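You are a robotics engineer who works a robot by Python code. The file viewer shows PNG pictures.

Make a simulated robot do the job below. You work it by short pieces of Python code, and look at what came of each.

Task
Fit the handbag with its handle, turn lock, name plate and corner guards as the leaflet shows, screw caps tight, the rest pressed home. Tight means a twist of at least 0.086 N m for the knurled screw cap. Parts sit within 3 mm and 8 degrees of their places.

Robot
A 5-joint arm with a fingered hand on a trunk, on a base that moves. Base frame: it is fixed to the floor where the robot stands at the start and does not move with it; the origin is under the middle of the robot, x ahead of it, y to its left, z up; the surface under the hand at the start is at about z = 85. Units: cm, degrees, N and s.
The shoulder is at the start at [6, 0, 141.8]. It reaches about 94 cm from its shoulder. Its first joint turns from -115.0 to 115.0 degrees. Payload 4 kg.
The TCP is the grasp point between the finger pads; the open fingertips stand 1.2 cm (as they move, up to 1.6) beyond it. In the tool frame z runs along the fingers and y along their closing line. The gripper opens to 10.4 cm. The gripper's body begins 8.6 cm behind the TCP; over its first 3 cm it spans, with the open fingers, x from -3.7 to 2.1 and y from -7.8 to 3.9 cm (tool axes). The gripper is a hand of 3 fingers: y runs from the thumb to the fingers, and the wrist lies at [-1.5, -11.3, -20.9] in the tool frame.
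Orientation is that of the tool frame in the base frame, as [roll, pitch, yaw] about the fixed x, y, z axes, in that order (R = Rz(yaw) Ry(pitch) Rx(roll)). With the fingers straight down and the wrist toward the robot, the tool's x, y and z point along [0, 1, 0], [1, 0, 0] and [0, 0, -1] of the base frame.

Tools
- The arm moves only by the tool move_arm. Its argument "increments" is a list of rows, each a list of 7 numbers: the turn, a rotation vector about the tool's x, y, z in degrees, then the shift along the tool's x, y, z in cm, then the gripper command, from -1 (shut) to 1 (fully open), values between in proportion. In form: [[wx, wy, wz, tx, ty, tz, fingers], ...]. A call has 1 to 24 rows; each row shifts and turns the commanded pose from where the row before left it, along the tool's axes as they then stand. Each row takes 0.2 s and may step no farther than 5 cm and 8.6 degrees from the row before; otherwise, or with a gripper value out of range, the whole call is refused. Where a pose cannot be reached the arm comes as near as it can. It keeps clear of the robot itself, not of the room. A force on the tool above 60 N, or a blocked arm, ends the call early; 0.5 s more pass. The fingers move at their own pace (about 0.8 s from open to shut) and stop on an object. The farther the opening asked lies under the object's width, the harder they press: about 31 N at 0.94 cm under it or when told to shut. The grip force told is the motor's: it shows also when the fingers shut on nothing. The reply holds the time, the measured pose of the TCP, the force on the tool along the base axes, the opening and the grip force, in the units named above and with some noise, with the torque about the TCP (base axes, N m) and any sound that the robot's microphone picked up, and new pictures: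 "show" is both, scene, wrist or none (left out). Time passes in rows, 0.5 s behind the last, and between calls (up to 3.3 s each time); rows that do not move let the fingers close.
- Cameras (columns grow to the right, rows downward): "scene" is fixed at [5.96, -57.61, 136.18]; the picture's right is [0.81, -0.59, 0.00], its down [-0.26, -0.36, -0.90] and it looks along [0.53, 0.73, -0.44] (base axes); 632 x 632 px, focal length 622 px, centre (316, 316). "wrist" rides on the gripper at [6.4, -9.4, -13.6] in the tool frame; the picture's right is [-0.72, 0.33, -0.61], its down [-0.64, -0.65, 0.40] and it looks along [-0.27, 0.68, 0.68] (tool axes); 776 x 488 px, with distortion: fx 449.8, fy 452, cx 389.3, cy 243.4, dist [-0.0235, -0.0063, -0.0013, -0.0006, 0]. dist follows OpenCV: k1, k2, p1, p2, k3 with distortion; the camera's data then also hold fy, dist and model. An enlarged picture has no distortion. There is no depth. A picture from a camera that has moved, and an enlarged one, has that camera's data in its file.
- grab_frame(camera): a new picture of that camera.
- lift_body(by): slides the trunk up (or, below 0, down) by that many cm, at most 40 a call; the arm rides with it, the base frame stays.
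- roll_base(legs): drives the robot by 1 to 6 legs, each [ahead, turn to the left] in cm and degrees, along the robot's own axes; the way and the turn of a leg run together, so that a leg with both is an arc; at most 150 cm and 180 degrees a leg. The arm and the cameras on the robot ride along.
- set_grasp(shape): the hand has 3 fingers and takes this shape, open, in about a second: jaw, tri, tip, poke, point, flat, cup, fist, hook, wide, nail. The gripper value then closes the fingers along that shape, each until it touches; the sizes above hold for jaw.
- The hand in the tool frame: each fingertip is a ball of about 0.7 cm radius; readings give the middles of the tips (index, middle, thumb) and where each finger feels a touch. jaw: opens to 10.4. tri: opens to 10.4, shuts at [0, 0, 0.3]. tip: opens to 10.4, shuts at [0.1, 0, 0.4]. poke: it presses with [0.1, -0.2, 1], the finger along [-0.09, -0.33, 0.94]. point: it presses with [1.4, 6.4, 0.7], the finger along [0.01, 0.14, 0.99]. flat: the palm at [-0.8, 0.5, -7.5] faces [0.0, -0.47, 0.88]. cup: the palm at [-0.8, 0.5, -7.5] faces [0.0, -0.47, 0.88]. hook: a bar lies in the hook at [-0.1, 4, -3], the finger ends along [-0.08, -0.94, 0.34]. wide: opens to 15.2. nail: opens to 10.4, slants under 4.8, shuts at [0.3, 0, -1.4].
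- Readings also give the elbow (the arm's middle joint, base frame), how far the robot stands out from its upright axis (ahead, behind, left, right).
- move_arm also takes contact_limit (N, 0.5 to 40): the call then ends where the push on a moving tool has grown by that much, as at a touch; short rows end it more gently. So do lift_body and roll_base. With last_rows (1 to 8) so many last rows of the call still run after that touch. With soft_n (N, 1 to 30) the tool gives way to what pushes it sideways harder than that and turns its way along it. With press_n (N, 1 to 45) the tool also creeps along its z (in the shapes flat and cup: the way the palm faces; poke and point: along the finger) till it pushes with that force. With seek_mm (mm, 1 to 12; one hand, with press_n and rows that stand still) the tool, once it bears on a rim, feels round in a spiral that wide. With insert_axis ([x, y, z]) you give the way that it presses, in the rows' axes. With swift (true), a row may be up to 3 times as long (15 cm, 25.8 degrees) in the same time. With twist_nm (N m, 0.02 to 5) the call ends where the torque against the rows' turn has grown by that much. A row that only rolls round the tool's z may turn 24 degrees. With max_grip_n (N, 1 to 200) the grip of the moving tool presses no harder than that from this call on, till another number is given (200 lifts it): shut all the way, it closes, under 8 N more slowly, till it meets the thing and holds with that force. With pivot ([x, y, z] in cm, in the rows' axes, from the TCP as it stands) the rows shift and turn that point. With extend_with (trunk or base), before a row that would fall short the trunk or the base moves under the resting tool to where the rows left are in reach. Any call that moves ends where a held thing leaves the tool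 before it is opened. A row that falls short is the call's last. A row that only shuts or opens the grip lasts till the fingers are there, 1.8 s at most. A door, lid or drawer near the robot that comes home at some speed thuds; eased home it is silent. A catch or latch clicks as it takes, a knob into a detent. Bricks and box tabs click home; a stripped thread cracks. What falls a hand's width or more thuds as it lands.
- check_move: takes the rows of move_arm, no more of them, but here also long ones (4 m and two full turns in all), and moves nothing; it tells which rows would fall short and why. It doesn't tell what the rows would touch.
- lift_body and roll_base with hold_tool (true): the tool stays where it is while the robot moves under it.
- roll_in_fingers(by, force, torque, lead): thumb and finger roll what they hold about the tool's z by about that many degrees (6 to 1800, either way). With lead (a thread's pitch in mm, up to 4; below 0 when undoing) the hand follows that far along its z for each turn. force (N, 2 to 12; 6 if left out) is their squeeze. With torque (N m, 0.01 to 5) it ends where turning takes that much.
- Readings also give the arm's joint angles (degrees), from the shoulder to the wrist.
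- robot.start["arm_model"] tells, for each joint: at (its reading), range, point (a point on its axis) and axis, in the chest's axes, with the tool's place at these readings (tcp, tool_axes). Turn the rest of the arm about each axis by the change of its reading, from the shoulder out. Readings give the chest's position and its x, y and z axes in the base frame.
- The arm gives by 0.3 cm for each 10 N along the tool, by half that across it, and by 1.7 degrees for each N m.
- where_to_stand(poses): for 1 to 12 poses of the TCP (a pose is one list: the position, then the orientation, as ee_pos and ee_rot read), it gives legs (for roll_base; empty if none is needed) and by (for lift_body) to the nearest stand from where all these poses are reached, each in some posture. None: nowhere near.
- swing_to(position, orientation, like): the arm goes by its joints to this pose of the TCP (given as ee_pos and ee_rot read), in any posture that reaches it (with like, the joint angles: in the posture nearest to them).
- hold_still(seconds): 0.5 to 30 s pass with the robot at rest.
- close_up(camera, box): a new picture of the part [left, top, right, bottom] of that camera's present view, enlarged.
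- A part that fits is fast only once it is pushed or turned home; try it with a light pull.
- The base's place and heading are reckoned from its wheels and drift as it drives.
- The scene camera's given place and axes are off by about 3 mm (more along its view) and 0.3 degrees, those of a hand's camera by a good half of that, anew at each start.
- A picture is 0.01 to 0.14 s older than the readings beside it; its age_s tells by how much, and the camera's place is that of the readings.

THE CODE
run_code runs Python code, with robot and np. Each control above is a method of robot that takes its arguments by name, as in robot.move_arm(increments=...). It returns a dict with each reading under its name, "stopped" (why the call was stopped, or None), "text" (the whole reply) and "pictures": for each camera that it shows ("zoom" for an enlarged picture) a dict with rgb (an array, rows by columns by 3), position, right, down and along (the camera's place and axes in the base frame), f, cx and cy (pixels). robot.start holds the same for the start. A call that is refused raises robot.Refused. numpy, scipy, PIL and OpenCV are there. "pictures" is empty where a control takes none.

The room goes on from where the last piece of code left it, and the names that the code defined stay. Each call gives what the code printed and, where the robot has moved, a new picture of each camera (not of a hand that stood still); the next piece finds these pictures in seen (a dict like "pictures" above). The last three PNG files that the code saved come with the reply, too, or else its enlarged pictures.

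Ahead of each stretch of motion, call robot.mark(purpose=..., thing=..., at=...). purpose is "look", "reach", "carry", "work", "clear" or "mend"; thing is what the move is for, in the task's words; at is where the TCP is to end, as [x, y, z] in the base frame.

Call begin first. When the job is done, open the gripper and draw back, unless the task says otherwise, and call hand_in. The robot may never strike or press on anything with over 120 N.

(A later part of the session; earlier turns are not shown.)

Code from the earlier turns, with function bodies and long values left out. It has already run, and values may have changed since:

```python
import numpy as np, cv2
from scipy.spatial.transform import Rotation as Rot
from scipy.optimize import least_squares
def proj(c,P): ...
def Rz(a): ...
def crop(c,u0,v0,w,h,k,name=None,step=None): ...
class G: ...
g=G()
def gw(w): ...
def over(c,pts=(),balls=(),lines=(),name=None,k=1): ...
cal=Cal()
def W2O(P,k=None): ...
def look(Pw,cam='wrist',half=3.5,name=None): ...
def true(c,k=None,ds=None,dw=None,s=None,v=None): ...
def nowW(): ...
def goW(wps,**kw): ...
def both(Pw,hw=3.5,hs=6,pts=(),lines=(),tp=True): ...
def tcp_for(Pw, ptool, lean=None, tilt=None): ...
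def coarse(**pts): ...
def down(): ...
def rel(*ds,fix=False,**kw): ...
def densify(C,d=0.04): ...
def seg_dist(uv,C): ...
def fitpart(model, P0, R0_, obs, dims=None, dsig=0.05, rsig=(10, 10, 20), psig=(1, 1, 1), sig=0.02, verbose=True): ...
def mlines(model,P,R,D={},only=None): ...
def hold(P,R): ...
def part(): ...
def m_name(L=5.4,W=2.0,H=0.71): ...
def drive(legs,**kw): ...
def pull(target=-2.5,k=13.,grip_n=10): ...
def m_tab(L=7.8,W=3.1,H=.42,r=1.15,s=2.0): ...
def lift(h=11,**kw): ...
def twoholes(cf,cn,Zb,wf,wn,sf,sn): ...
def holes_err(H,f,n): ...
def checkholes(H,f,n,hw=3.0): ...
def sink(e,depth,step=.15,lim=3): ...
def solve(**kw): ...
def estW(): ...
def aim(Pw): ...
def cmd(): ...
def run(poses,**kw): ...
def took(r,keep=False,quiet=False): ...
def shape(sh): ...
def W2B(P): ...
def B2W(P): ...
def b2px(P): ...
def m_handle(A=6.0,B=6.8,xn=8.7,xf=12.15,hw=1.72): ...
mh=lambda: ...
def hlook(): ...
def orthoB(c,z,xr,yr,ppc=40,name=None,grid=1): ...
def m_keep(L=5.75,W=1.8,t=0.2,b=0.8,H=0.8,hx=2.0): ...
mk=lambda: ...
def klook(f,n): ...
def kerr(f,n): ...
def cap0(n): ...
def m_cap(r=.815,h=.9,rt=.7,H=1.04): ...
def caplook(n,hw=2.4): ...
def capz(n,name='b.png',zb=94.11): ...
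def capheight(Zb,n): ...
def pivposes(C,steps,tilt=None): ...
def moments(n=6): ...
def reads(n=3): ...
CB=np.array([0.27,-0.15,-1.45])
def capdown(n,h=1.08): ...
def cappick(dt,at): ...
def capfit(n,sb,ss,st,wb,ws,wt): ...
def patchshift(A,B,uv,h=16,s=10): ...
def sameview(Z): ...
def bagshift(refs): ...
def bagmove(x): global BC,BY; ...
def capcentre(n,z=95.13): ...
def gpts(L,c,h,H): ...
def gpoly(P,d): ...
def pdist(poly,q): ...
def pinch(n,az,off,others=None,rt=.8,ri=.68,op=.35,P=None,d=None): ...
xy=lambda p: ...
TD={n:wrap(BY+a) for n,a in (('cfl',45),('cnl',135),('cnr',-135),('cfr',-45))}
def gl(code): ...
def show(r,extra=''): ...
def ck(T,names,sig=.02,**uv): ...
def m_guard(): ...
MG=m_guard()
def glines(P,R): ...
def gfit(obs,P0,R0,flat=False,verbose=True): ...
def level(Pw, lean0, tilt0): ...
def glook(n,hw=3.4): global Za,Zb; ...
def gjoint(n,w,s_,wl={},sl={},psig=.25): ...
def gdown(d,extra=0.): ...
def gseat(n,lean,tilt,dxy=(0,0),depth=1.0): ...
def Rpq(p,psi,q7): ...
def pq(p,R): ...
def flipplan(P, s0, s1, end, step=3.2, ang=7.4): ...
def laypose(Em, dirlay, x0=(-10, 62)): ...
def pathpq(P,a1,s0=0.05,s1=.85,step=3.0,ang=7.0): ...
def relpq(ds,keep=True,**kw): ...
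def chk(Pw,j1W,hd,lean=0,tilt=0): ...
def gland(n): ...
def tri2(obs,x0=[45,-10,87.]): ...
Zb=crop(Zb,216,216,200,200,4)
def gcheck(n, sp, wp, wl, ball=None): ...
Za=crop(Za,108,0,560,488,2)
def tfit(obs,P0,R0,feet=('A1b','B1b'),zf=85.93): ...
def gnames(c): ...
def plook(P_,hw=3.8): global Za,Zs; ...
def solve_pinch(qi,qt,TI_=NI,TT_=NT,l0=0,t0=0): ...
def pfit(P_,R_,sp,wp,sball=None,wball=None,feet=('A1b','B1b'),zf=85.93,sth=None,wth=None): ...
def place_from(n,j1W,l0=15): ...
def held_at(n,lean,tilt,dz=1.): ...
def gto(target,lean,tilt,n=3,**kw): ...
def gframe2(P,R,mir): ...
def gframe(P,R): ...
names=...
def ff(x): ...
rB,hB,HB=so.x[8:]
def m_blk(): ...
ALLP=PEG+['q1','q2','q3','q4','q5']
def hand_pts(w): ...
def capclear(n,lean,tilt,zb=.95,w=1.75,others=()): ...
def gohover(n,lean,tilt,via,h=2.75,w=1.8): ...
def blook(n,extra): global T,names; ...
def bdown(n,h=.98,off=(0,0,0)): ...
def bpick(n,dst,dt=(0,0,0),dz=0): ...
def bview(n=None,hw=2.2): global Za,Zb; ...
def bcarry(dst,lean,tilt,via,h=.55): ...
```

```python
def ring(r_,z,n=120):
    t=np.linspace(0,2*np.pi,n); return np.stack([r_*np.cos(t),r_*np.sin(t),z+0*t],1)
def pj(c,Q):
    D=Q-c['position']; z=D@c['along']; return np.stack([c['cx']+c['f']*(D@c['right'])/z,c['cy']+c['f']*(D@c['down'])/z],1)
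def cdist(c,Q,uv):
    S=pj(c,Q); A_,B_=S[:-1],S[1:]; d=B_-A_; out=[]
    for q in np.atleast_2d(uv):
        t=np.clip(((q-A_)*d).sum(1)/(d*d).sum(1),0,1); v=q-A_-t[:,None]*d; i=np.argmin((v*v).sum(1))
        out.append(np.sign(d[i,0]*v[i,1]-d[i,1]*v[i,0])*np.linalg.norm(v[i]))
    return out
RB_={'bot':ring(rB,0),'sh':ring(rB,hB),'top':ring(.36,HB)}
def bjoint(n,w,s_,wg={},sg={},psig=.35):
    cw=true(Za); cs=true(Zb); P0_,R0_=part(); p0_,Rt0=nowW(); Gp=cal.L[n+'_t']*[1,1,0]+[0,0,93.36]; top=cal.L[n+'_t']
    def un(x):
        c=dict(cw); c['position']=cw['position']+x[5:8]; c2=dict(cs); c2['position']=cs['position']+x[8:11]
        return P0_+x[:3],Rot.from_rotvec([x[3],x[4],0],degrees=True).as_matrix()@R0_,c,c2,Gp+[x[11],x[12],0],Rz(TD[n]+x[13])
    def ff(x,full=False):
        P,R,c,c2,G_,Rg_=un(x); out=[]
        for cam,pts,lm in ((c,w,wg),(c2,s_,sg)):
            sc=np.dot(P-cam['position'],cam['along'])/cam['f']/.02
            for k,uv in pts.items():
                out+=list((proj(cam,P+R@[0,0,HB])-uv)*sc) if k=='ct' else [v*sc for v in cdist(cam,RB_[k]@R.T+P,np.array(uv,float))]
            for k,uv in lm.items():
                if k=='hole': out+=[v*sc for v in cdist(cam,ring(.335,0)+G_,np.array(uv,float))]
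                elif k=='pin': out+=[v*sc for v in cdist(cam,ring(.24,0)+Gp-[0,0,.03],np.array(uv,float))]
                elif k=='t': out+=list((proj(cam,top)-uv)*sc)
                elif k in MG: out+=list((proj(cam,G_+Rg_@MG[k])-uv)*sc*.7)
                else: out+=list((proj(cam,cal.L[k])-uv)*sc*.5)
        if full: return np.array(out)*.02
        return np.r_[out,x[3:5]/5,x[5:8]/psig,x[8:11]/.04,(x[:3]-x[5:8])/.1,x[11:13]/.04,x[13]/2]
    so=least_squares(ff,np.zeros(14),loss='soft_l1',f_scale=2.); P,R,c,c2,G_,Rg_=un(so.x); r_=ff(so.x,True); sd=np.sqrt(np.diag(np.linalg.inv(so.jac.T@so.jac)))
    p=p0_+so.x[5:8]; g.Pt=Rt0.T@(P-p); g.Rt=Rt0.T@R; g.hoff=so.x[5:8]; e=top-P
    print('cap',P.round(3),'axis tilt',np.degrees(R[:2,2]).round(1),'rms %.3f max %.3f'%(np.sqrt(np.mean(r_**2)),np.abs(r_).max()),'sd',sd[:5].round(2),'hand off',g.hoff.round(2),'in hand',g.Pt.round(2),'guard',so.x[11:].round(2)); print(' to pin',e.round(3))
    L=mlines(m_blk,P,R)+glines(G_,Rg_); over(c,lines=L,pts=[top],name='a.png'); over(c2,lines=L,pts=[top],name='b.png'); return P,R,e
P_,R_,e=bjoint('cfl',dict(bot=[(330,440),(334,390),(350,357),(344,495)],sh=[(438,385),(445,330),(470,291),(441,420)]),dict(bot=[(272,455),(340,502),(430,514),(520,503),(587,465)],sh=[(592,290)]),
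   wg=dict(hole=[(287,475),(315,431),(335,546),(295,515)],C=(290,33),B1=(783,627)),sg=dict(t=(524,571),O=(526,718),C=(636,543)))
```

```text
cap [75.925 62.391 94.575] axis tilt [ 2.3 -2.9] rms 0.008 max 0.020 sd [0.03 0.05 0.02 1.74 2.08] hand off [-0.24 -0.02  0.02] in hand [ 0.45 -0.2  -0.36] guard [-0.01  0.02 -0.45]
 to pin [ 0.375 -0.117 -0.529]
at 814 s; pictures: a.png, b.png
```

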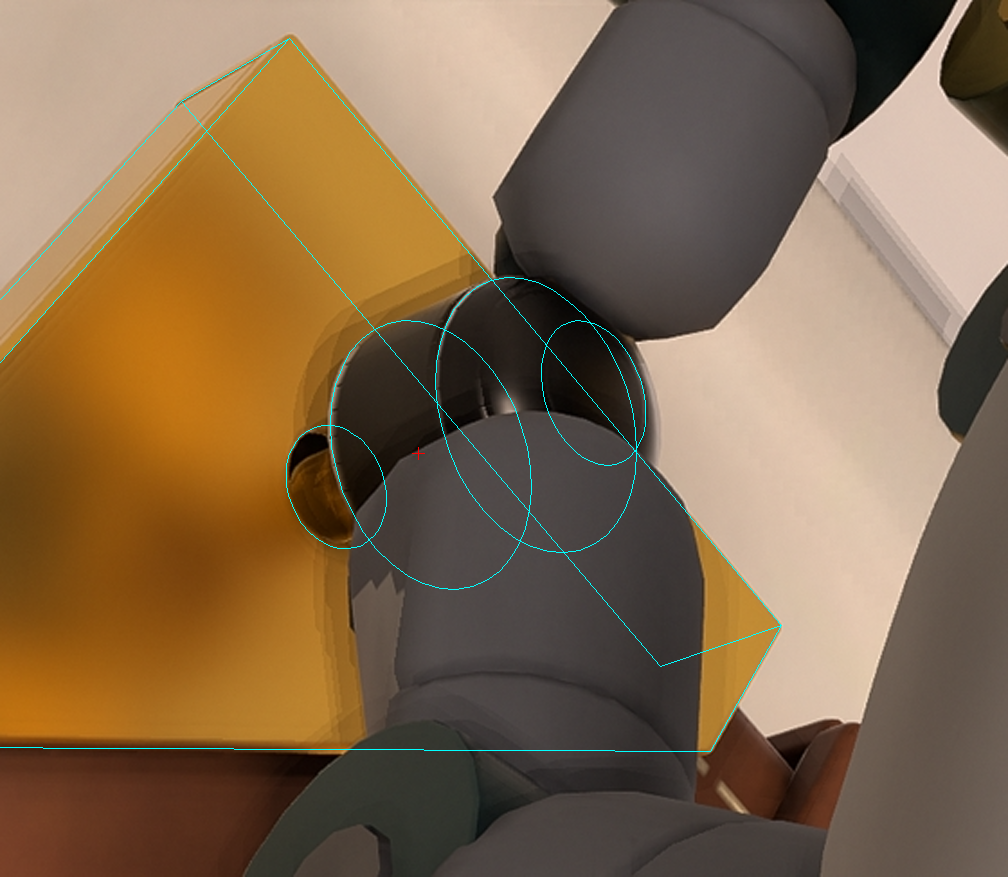

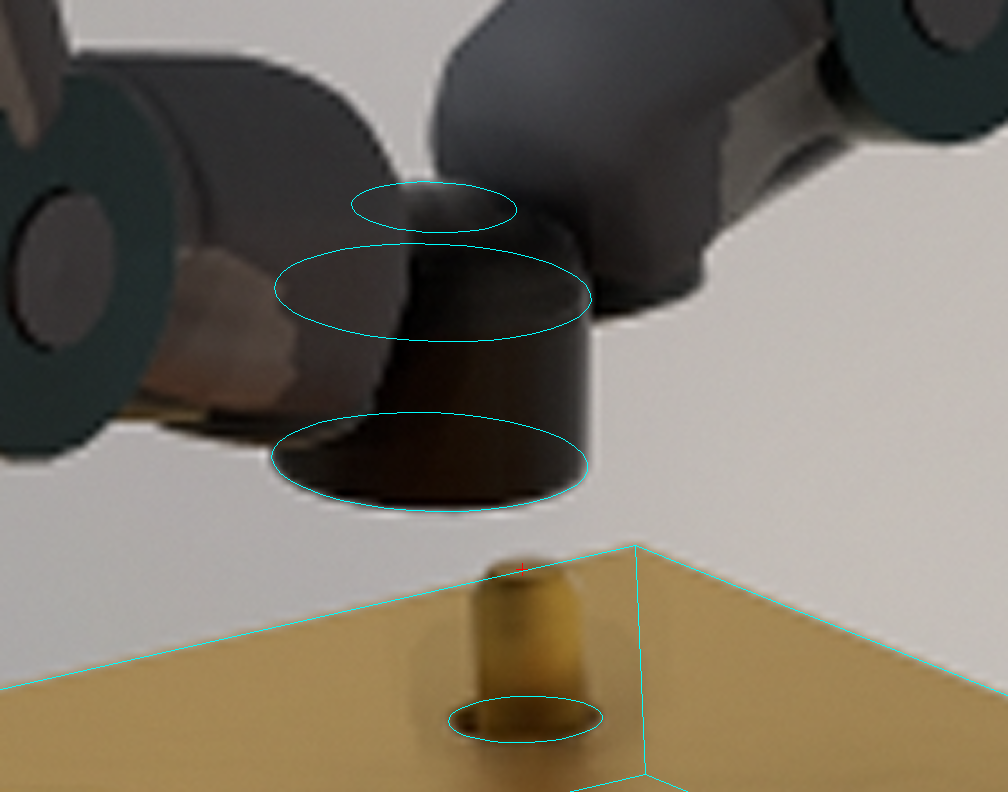

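```python
(le,tl),_=level(nowW()[0],g.lean,g.tilt); print(le,tl)
le=g.lean+(le-g.lean)*.8; tl=g.tilt+(tl-g.tilt)*.8
r=gto(cal.L['cfl_t']+[0,0,.13],le,tl,contact_limit=2.5); print(r.get('touch')); bview('cfl')
```

```text
-6.4099407264358215 -3.565757734143263
t 815.2 odo [71.43 68.72 94.12] W [76.94 61.94 94.12] azW 16.9 lean -5.6 tilt -3.2 F [0.0, -0.2, 0.7] M [0.01, -0.05, -0.02] w 0.76 gf 11.6  
    touch: [[0.3, 0.67, -0.77], -, [0.51, -0.82, -1.02]]
    joints allow a turn about the tool's z of: [0.0, 0.0]
[[0.3, 0.67, -0.77], None, [0.51, -0.82, -1.02]]
at 815 s; pictures: scene, wrist, a.png, b.png
```

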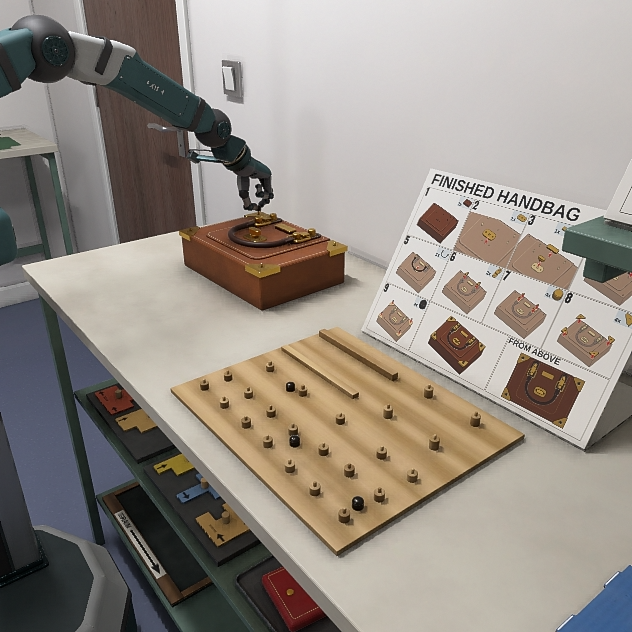

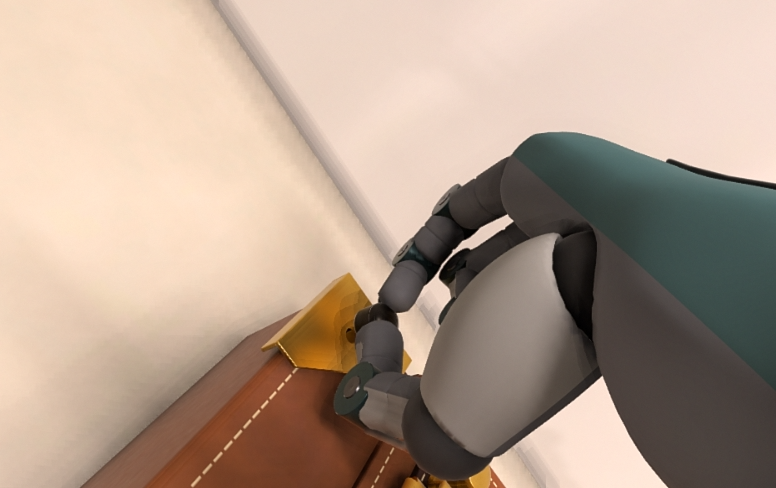

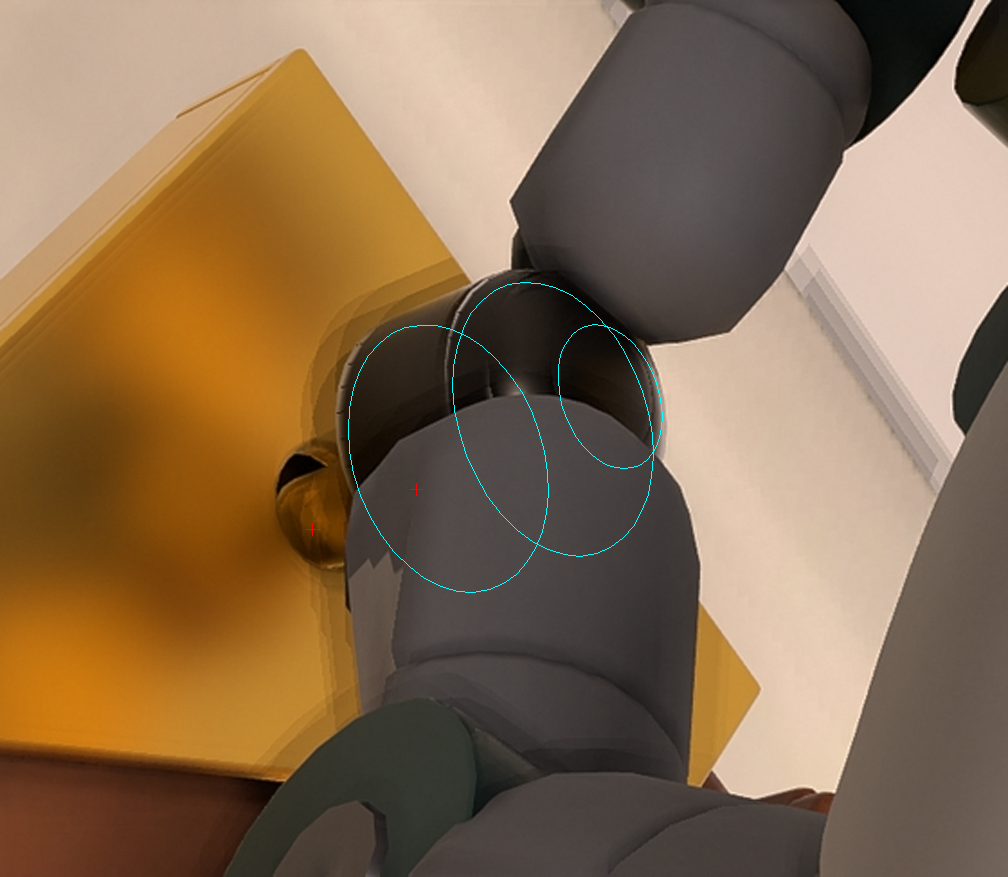

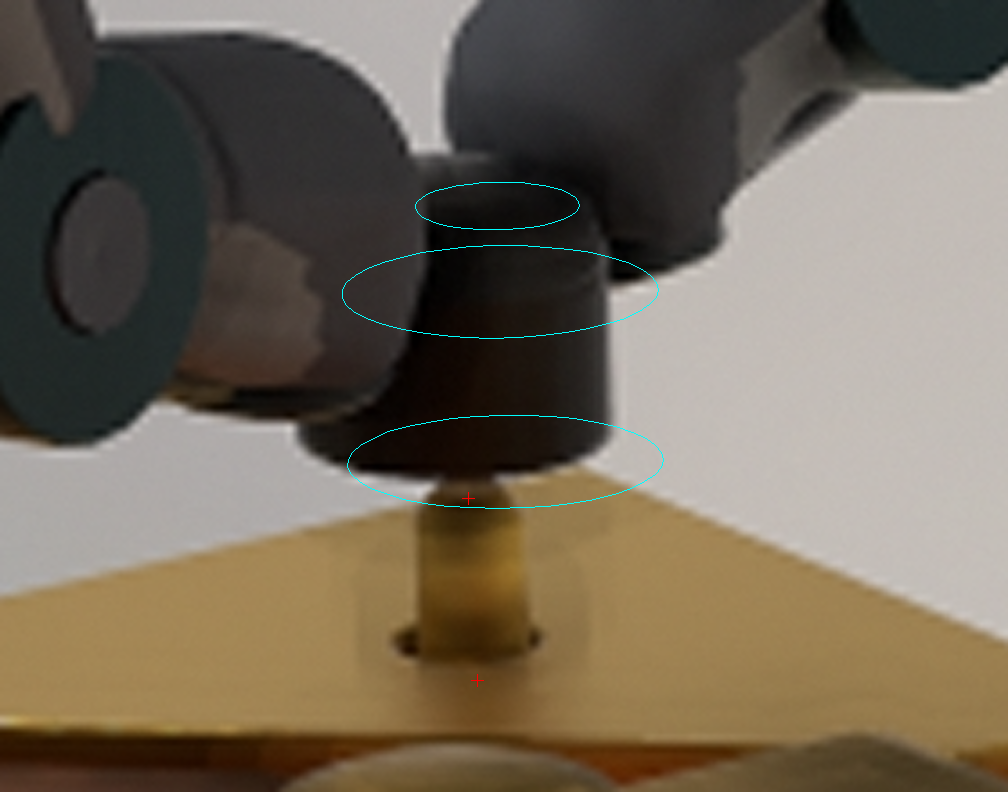

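```python
P_,R_,e=bjoint('cfl',dict(bot=[(336,420),(341,375),(358,341),(348,480)],sh=[(446,370),(452,320),(478,282),(448,405)]),dict(bot=[(297,430),(350,467),(450,481),(550,469),(613,428)],sh=[(610,265)]),
   wg=dict(hole=[(275,495),(305,443),(328,570),(283,535)],C=(300,46),B1=(762,689)),sg=dict(t=(468,492),O=(467,641)))
```

```text
cap [76.311 62.37  94.3  ] axis tilt [ 1.2 -1.6] rms 0.005 max 0.010 sd [0.03 0.05 0.02 1.65 1.45] hand off [-0.15 -0.04  0.11] in hand [ 0.57 -0.21 -0.4 ] guard [-0.02  0.02 -0.71]
 to pin [-0.012 -0.096 -0.255]
at 815 s; pictures: a.png, b.png
```

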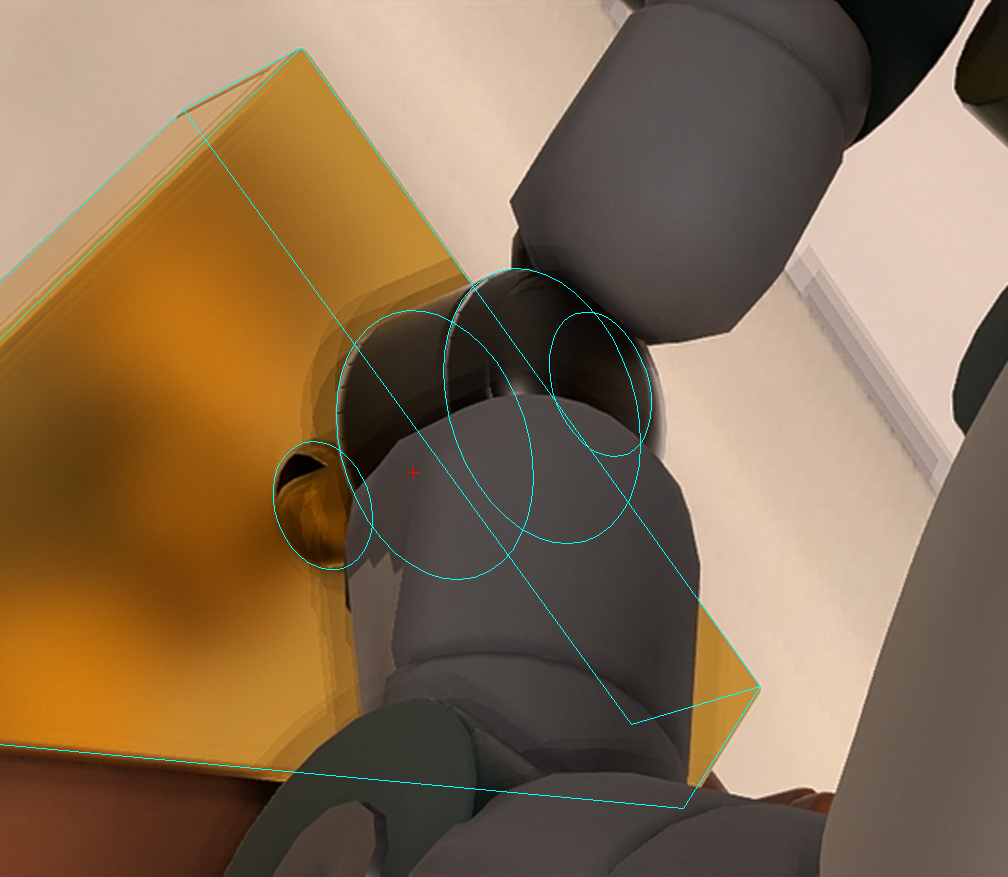

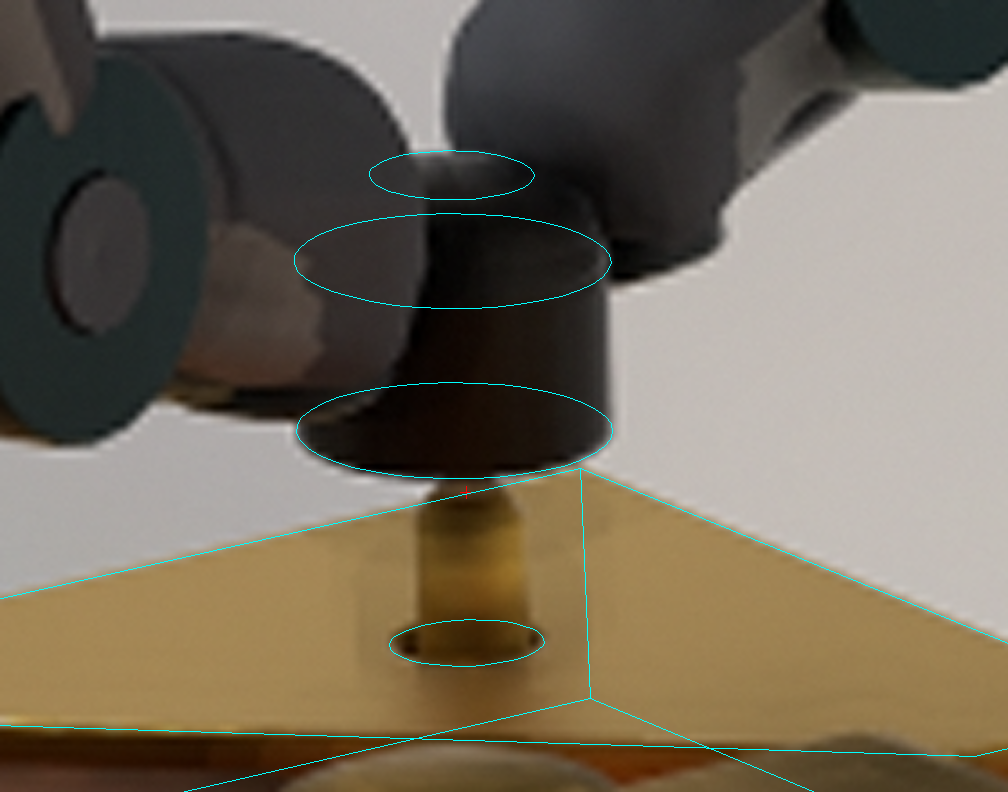

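```python
g.hoff=np.zeros(3)
r=rel([-.005,-.12,-.08],[0,0,-.16],[0,0,-.14],[0,0,-.14],[0,0,-.14],[0,0,-.14],[0,0,-.14],[0,0,-.1],grip=-1,max_grip_n=8,contact_limit=3); print(r['fingertips'],r.get('touch'))
def bcheck(n,name='b.png',hw=2.2):
    global Za,Zb
    c=cal.L[n+'_t']*[1,1,0]+[0,0,93.36]; Za=look(c+[0,0,.5],'wrist',hw); Za=crop(Za,108,0,560,488,1.8); Zb=look(c+[0,0,.6],'scene',5.0); Zb=crop(Zb,176,206,280,220,3.6)
    over(true(Za),name='a.png'); over(true(Zb),lines=mlines(m_blk,c,np.eye(3)),name=name)
bcheck('cfl')
```

```text
t 817.4 odo [71.41 68.67 93.27] W [76.92 61.89 93.27] azW 16.9 lean -5.6 tilt -3.2 F [-0.1, 0.2, 0.8] M [0.01, 0.0, 0.01] w 0.73 gf 7.7 STOP: stopped in row 8: the force on the tool changed by as much as was asked; the commanded pose now lies on the row's line, as far along as the tool got 
    touch: [[0.21, 0.53, -0.77], -, [0.4, -0.81, -0.97]]
    joints allow a turn about the tool's z of: [0.0, 0.0]
    stopped in row 8: the force on the tool changed by as much as was asked; the commanded pose now lies on the row's line, as far along as the tool got
[[0.36, 1.0, -1.4], [-0.83, -0.19, -5.83], [0.35, -1.25, -1.5]] [[0.21, 0.53, -0.77], None, [0.4, -0.81, -0.97]]
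at 817 s; pictures: scene, wrist, a.png, b.png
```

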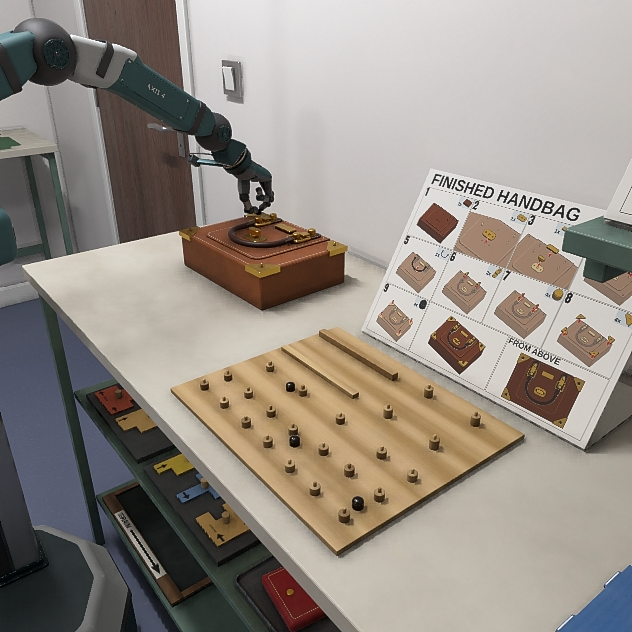

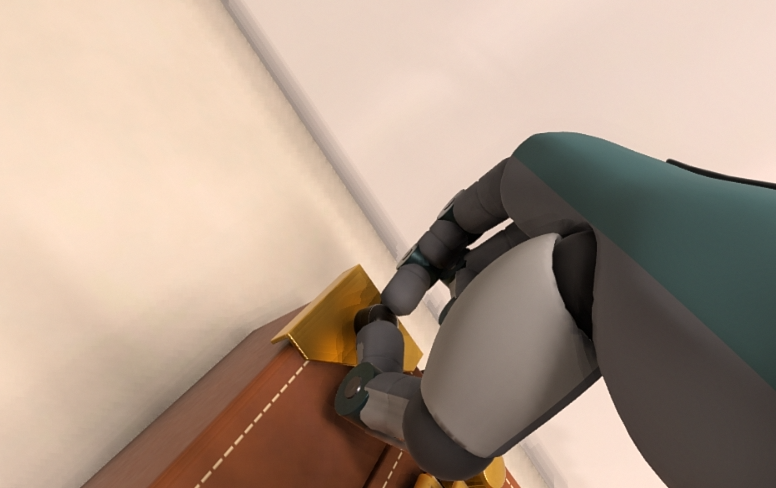

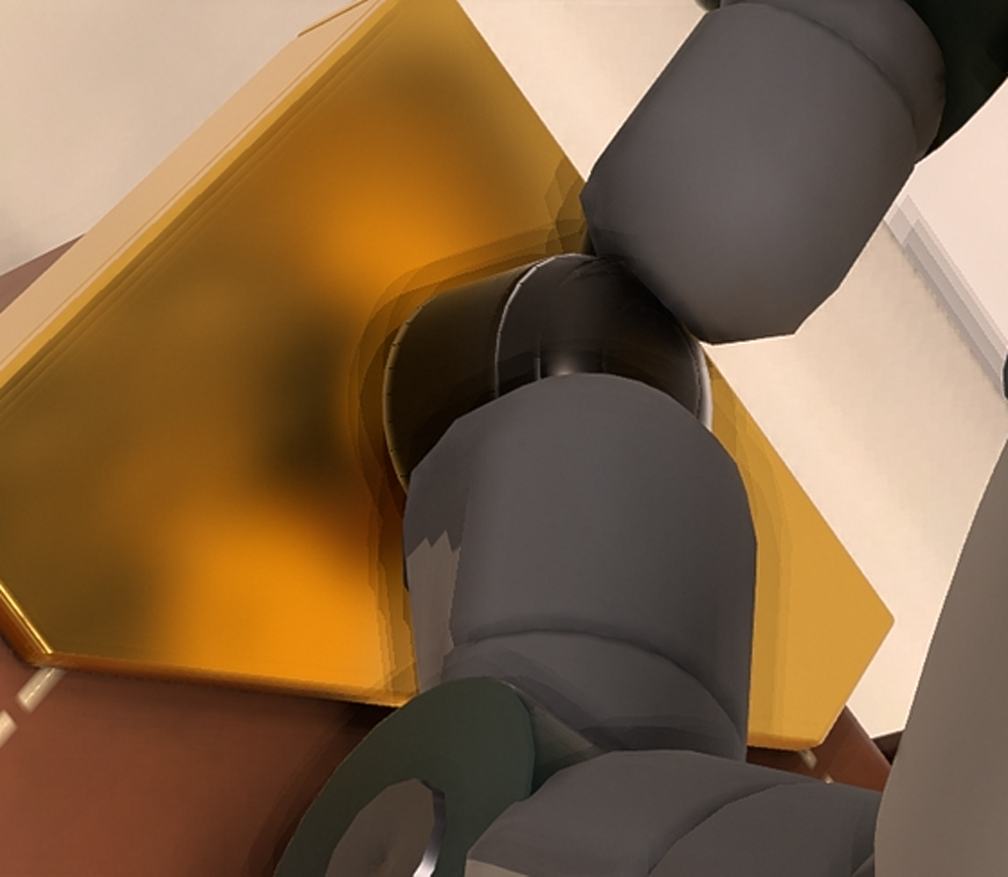

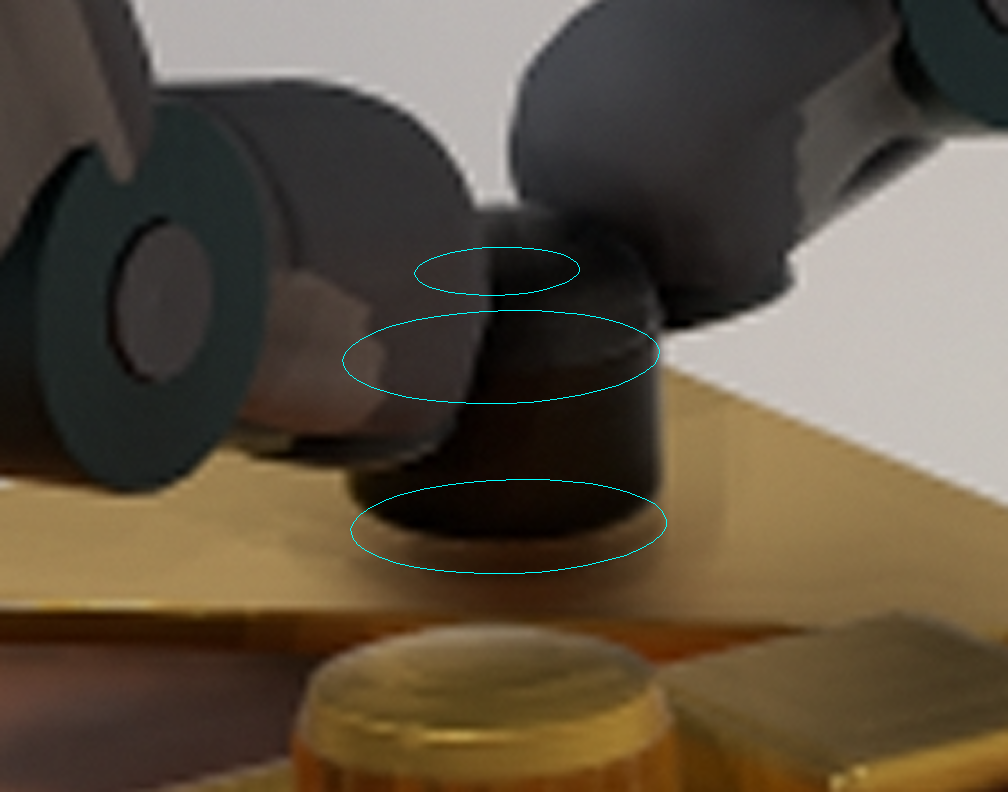

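```python
robot.mark(purpose='work',thing='push-on cap',at=[float(v) for v in W2O(nowW()[0]-[0,0,.2])])
def bpress(n,F=15,rows=6):
    r=rel(*[[0,0,0]]*rows,grip=-1,max_grip_n=20,press_n=F,insert_axis=down()); print(r['fingertips'],r.get('touch')); print([l for l in r['text'].split('\n') if 'heard' in l or 'sound' in l])
    bcheck(n)
bpress('cfl')
```

```text
t 818.7 odo [71.31 68.66 93.04] W [76.82 61.89 93.04] azW 16.9 lean -5.7 tilt -3.7 F [-1.5, -0.3, 14.4] M [0.02, 0.05, 0.03] w 0.73 gf 20.1  
    mean force: [-1.14, -1.29, 10.45]
    touch: [[0.21, 0.5, -0.85], -, [0.37, -0.77, -0.74]]
    joints allow a turn about the tool's z of: [0.0, 0.0]
    heard: snap
[[0.36, 1.0, -1.4], [-0.83, -0.19, -5.83], [0.35, -1.25, -1.5]] [[0.21, 0.5, -0.85], None, [0.37, -0.77, -0.74]]
['heard: snap']
at 819 s; pictures: scene, wrist, a.png, b.png
```

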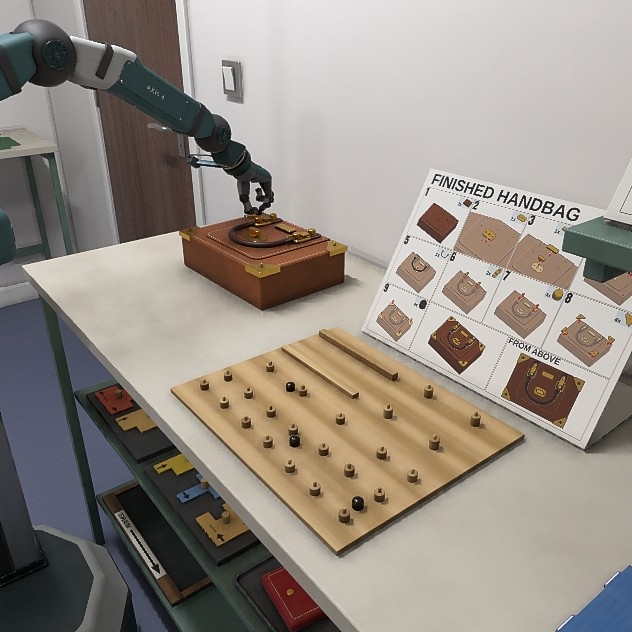

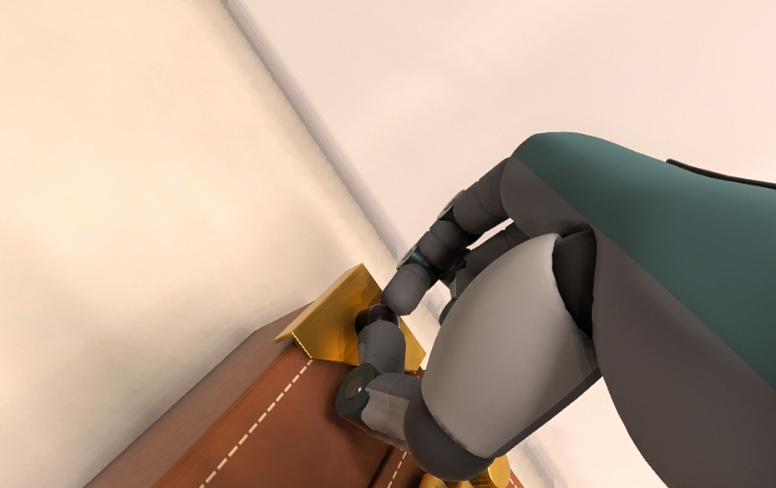

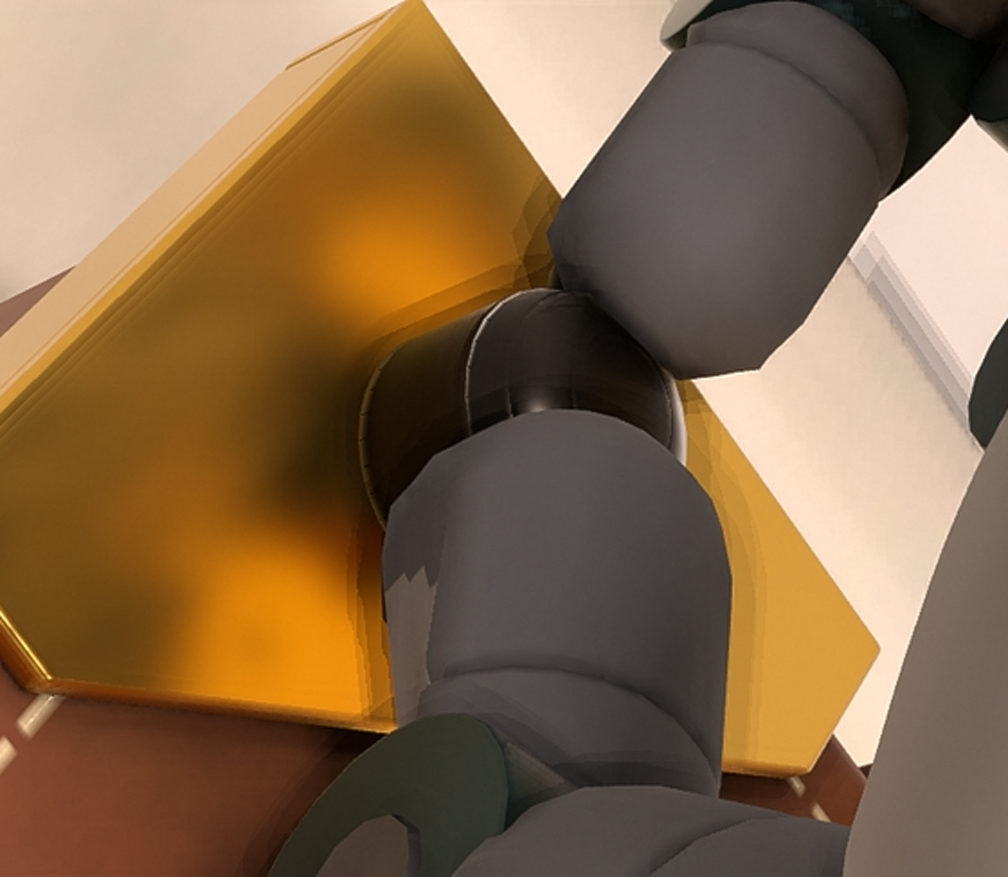

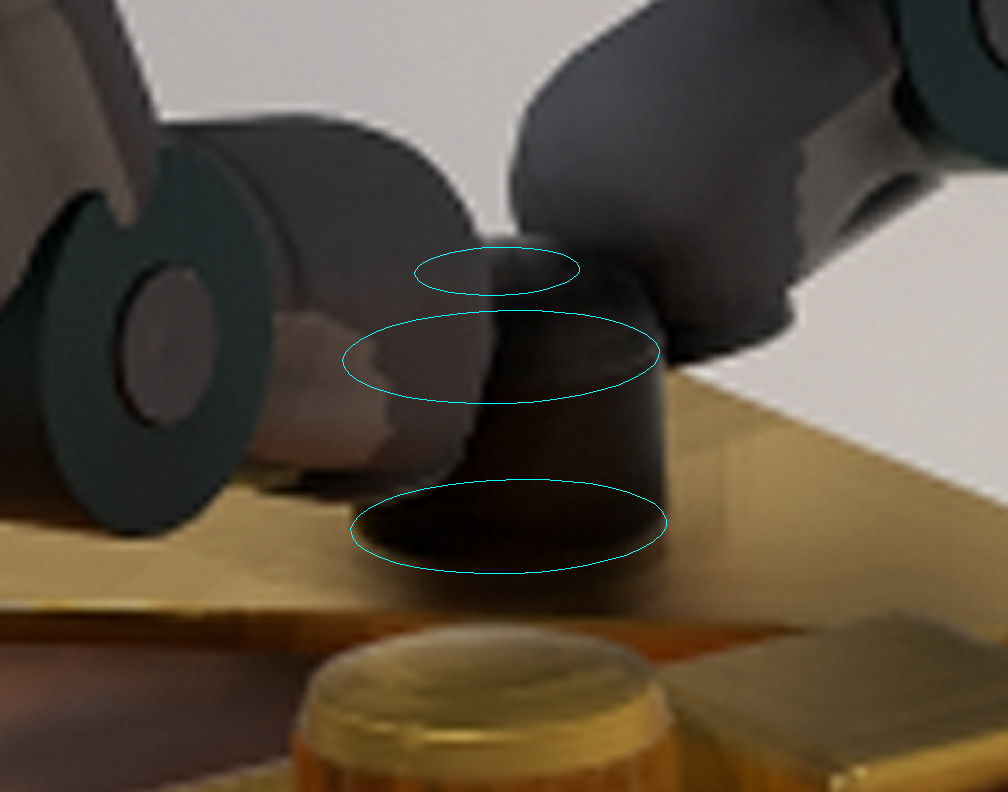

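```python
ok=pull(target=-2.2,k=15.,grip_n=14); print(ok); bcheck('cfl')
```

```text
t 819.8 odo [71.47 68.7  93.13] W [76.98 61.91 93.13] azW 16.9 lean -5.7 tilt -3.3 F [0.4, 3.1, -1.6] M [0.01, 0.01, -0.04] w 0.58 gf 14.6  
    mean force: [0.64, 1.82, -1.51]
    touch: [[0.15, 0.58, -0.71], -, [0.27, -0.74, -0.78]]
    joints allow a turn about the tool's z of: [0.0, 0.0]
True
at 820 s; pictures: scene, wrist, a.png, b.png
```

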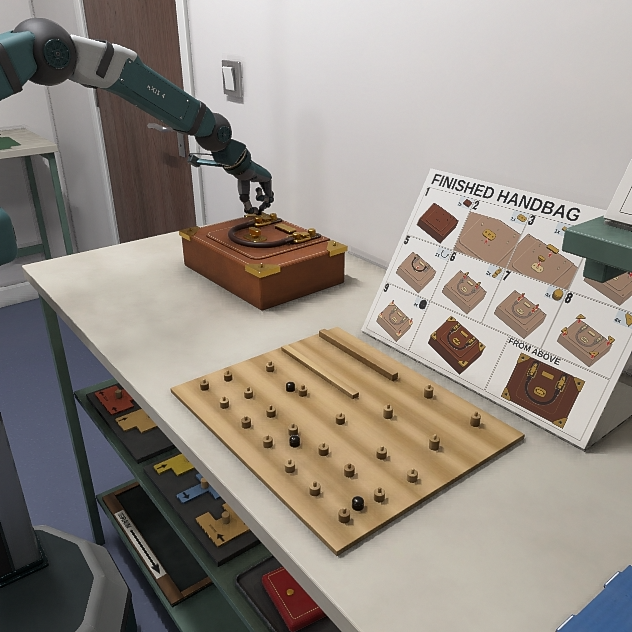

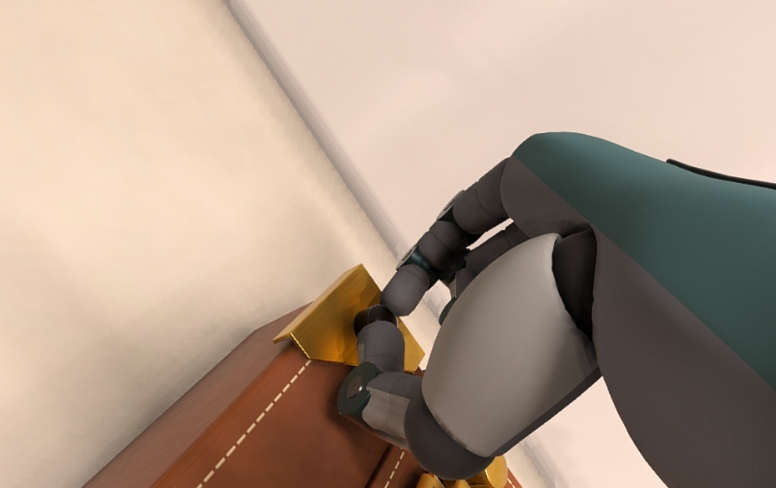

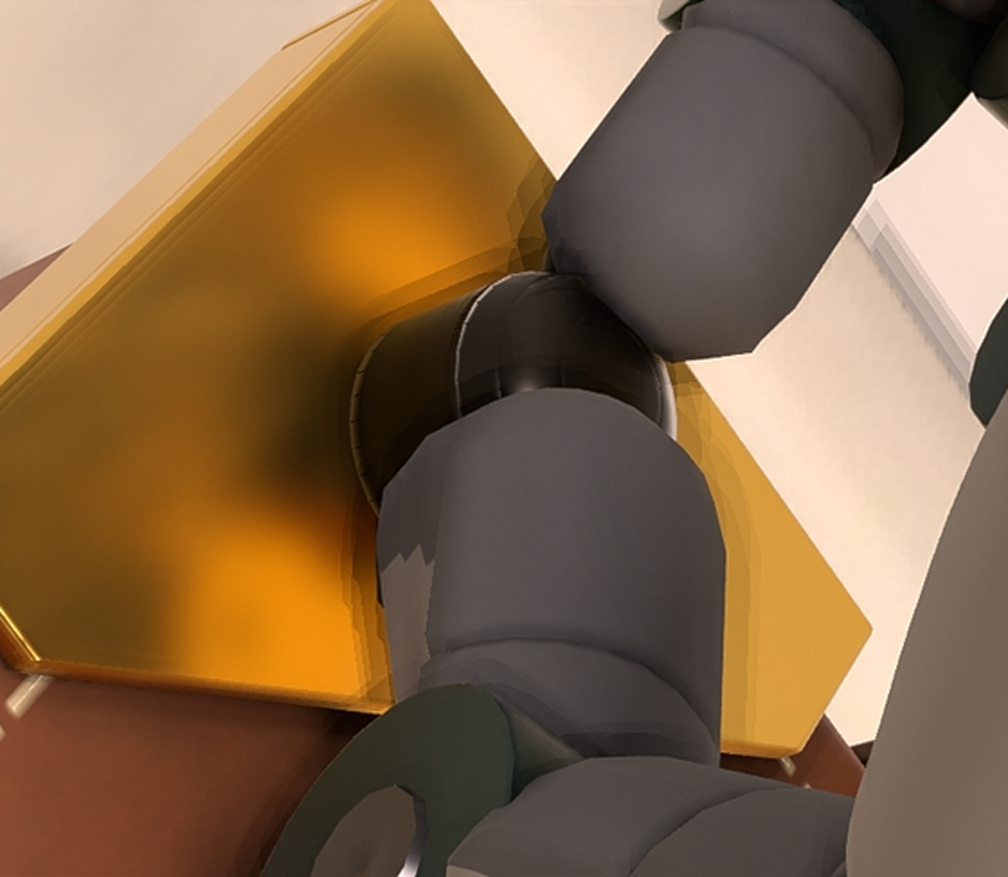

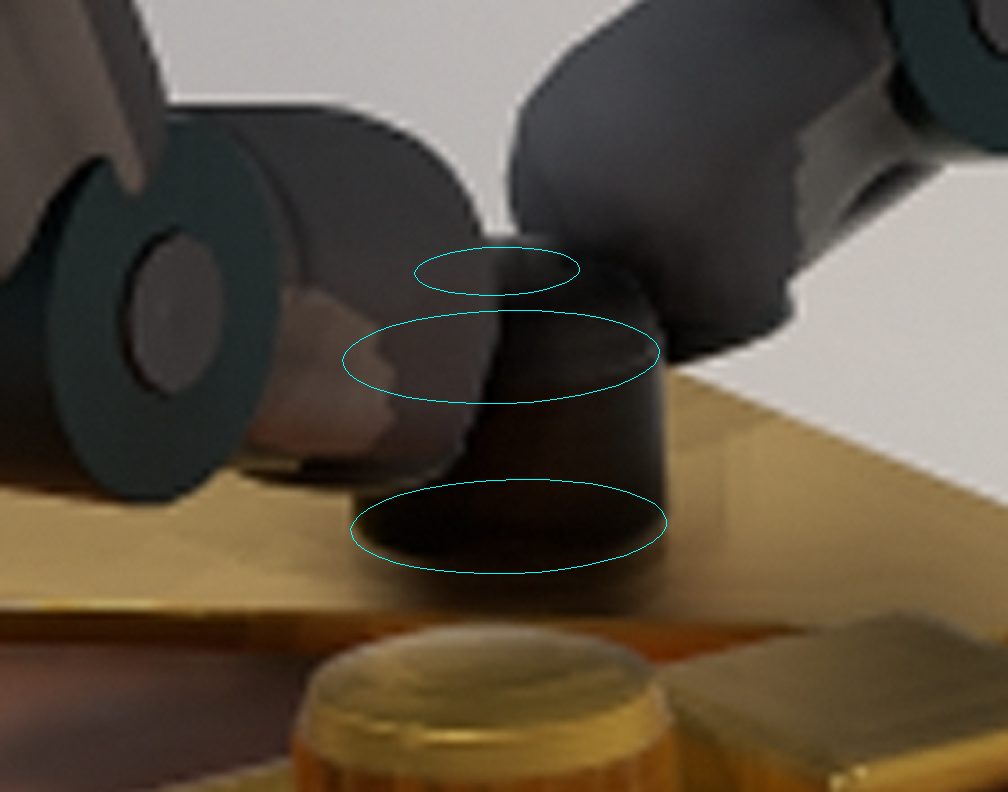

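```python
import inspect
p=nowW()[0]
robot.mark(purpose='clear',thing='push-on cap',at=[float(v) for v in W2O(p+[0,0,3.5])])
r=rel([0,0,0],[0,0,0],grip=gw(1.8)); print(r['fingertips'],r.get('touch'))
r=gohover('b4',0,-2,via=[(p+[0,0,3.8],g.lean,g.tilt),([62,40,99],0,-2),([48,5,96],0,-2)])
print(r['text'])
print([k for k in ALLP], {k:cal.L[k].round(1) for k in ALLP})
a,b=blook('b4',ALLP+['b4','b3','b1'] if 'b4' in cal.L else ALLP); print(names)
```

```text
t 821.0 odo [71.46 68.52 93.34] W [76.95 61.74 93.34] azW 16.9 lean -5.6 tilt -3.3 F [1.0, 0.5, -0.1] M [0.02, 0.01, 0.0] w 1.91 gf 0.0  
    mean force: [0.13, 0.88, -0.15]
    joints allow a turn about the tool's z of: [0.0, 0.0]
[[0.24, 1.71, -1.37], [-0.92, -0.31, -4.94], [0.19, -1.66, -1.5]] None
29
t 826.4 odo [44.66 -2.19 92.9 ] W [43.92 -6.29 92.9 ] azW -52.9 lean 0.0 tilt -1.5 F [0.2, -1.1, 0.3] M [0.01, 0.03, -0.04] w 1.89 gf 0.2  
    joints allow a turn about the tool's z of: [0.0, 0.0]
t 828.0 odo [ 42.3  -13.76  86.84] W [ 40.54 -17.6   86.84] azW -60.1 lean 0.0 tilt -1.8 F [-1.3, 0.2, -0.1] M [0.0, 0.02, -0.02] w 1.89 gf 0.1  
    joints allow a turn about the tool's z of: [0.0, 0.0]
time_s: 828.0
ee_pos: [42.3, -13.76, 86.84]
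ee_rot: [178.2, 0.0, 35.0]
force: [-1.3, 0.2, -0.1]
moment: [0.0, 0.02, -0.02]
gripper_width: 1.89
grasp_force: 0.1
shape: nail
fingertips: [[0.24, 1.71, -1.37], [-0.93, -0.47, -4.69], [0.19, -1.66, -1.5]]
joint angles: [-29.6, 73.6, 0.0, 53.5, 0.0, 14.2, 0.0]
elbow: [16.76, 20.38, 125.96]
joints allow a turn about the tool's z of: [0.0, 0.0]
trunk travel left (down, up): [-71.2, 27.8]
robot x, y, heading: [-3.35, 53.8, -84.6]
stands out: [76.8, 28.6, 42.7, 32.6]
chest position: [-3.11, 53.75, 119.86]
chest axes: [[0.0936, -0.9956, 0.0], [0.9956, 0.0936, -0.0002], [0.0002, 0.0, 1.0]]
stops so far: 1
['p1', 'p2', 'p3', 'pa', 'pb', 'pc', 'pd', 'pe', 'pf', 'pg', 'ph', 'pi', 'pj', 'pk', 'pn', 'pm', 'p_knob', 'p_far', 'q1', 'q2', 'q3', 'q4', 'q5'] {'p1': array([48.7,  4.9, 87.5]), 'p2': array([42.2,  3.3, 87.5]), 'p3': array([48.9, -3.6, 87.3]), 'pa': array([38.2,  3.1, 87.5]), 'pb': array([38.4, -2.1, 87.5]), 'pc': array([42.4, -1.9, 87.4]), 'pd': array([43.2, -7.5, 87.4]), 'pe': array([38. , -7.6, 87.5]), 'pf': array([ 38.2, -12.6,  87.5]), 'pg': array([ 43.3, -12.5,  87.4]), 'ph': array([ 48.6, -12.3,  87.5]), 'pi': array([ 48.9, -17.6,  87.4]), 'pj': array([ 43.5, -17.8,  87.5]), 'pk': array([ 38.2, -18. ,  87.5]), 'pn': array([ 55.2, -15. ,  87.9]), 'pm': array([62.9, -6.3, 87.9]), 'p_knob': array([54.9, -6.5, 87.9]), 'p_far': array([ 63.1, -14.7,  87.9]), 'q1': array([37.8, 14.5, 87.4]), 'q2': array([41.8, 14.7, 87.4]), 'q3': array([48.4, 13.4, 87.4]), 'q4': array([41.9,  8.9, 87.4]), 'q5': array([37.9,  8.9, 87.4])}
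['pd', 'pf', 'pg', 'ph', 'pi', 'pj', 'pk', 'q1', 'q2', 'b4']
at 828 s; pictures: scene, wrist, c.png, a.png, b.png
```

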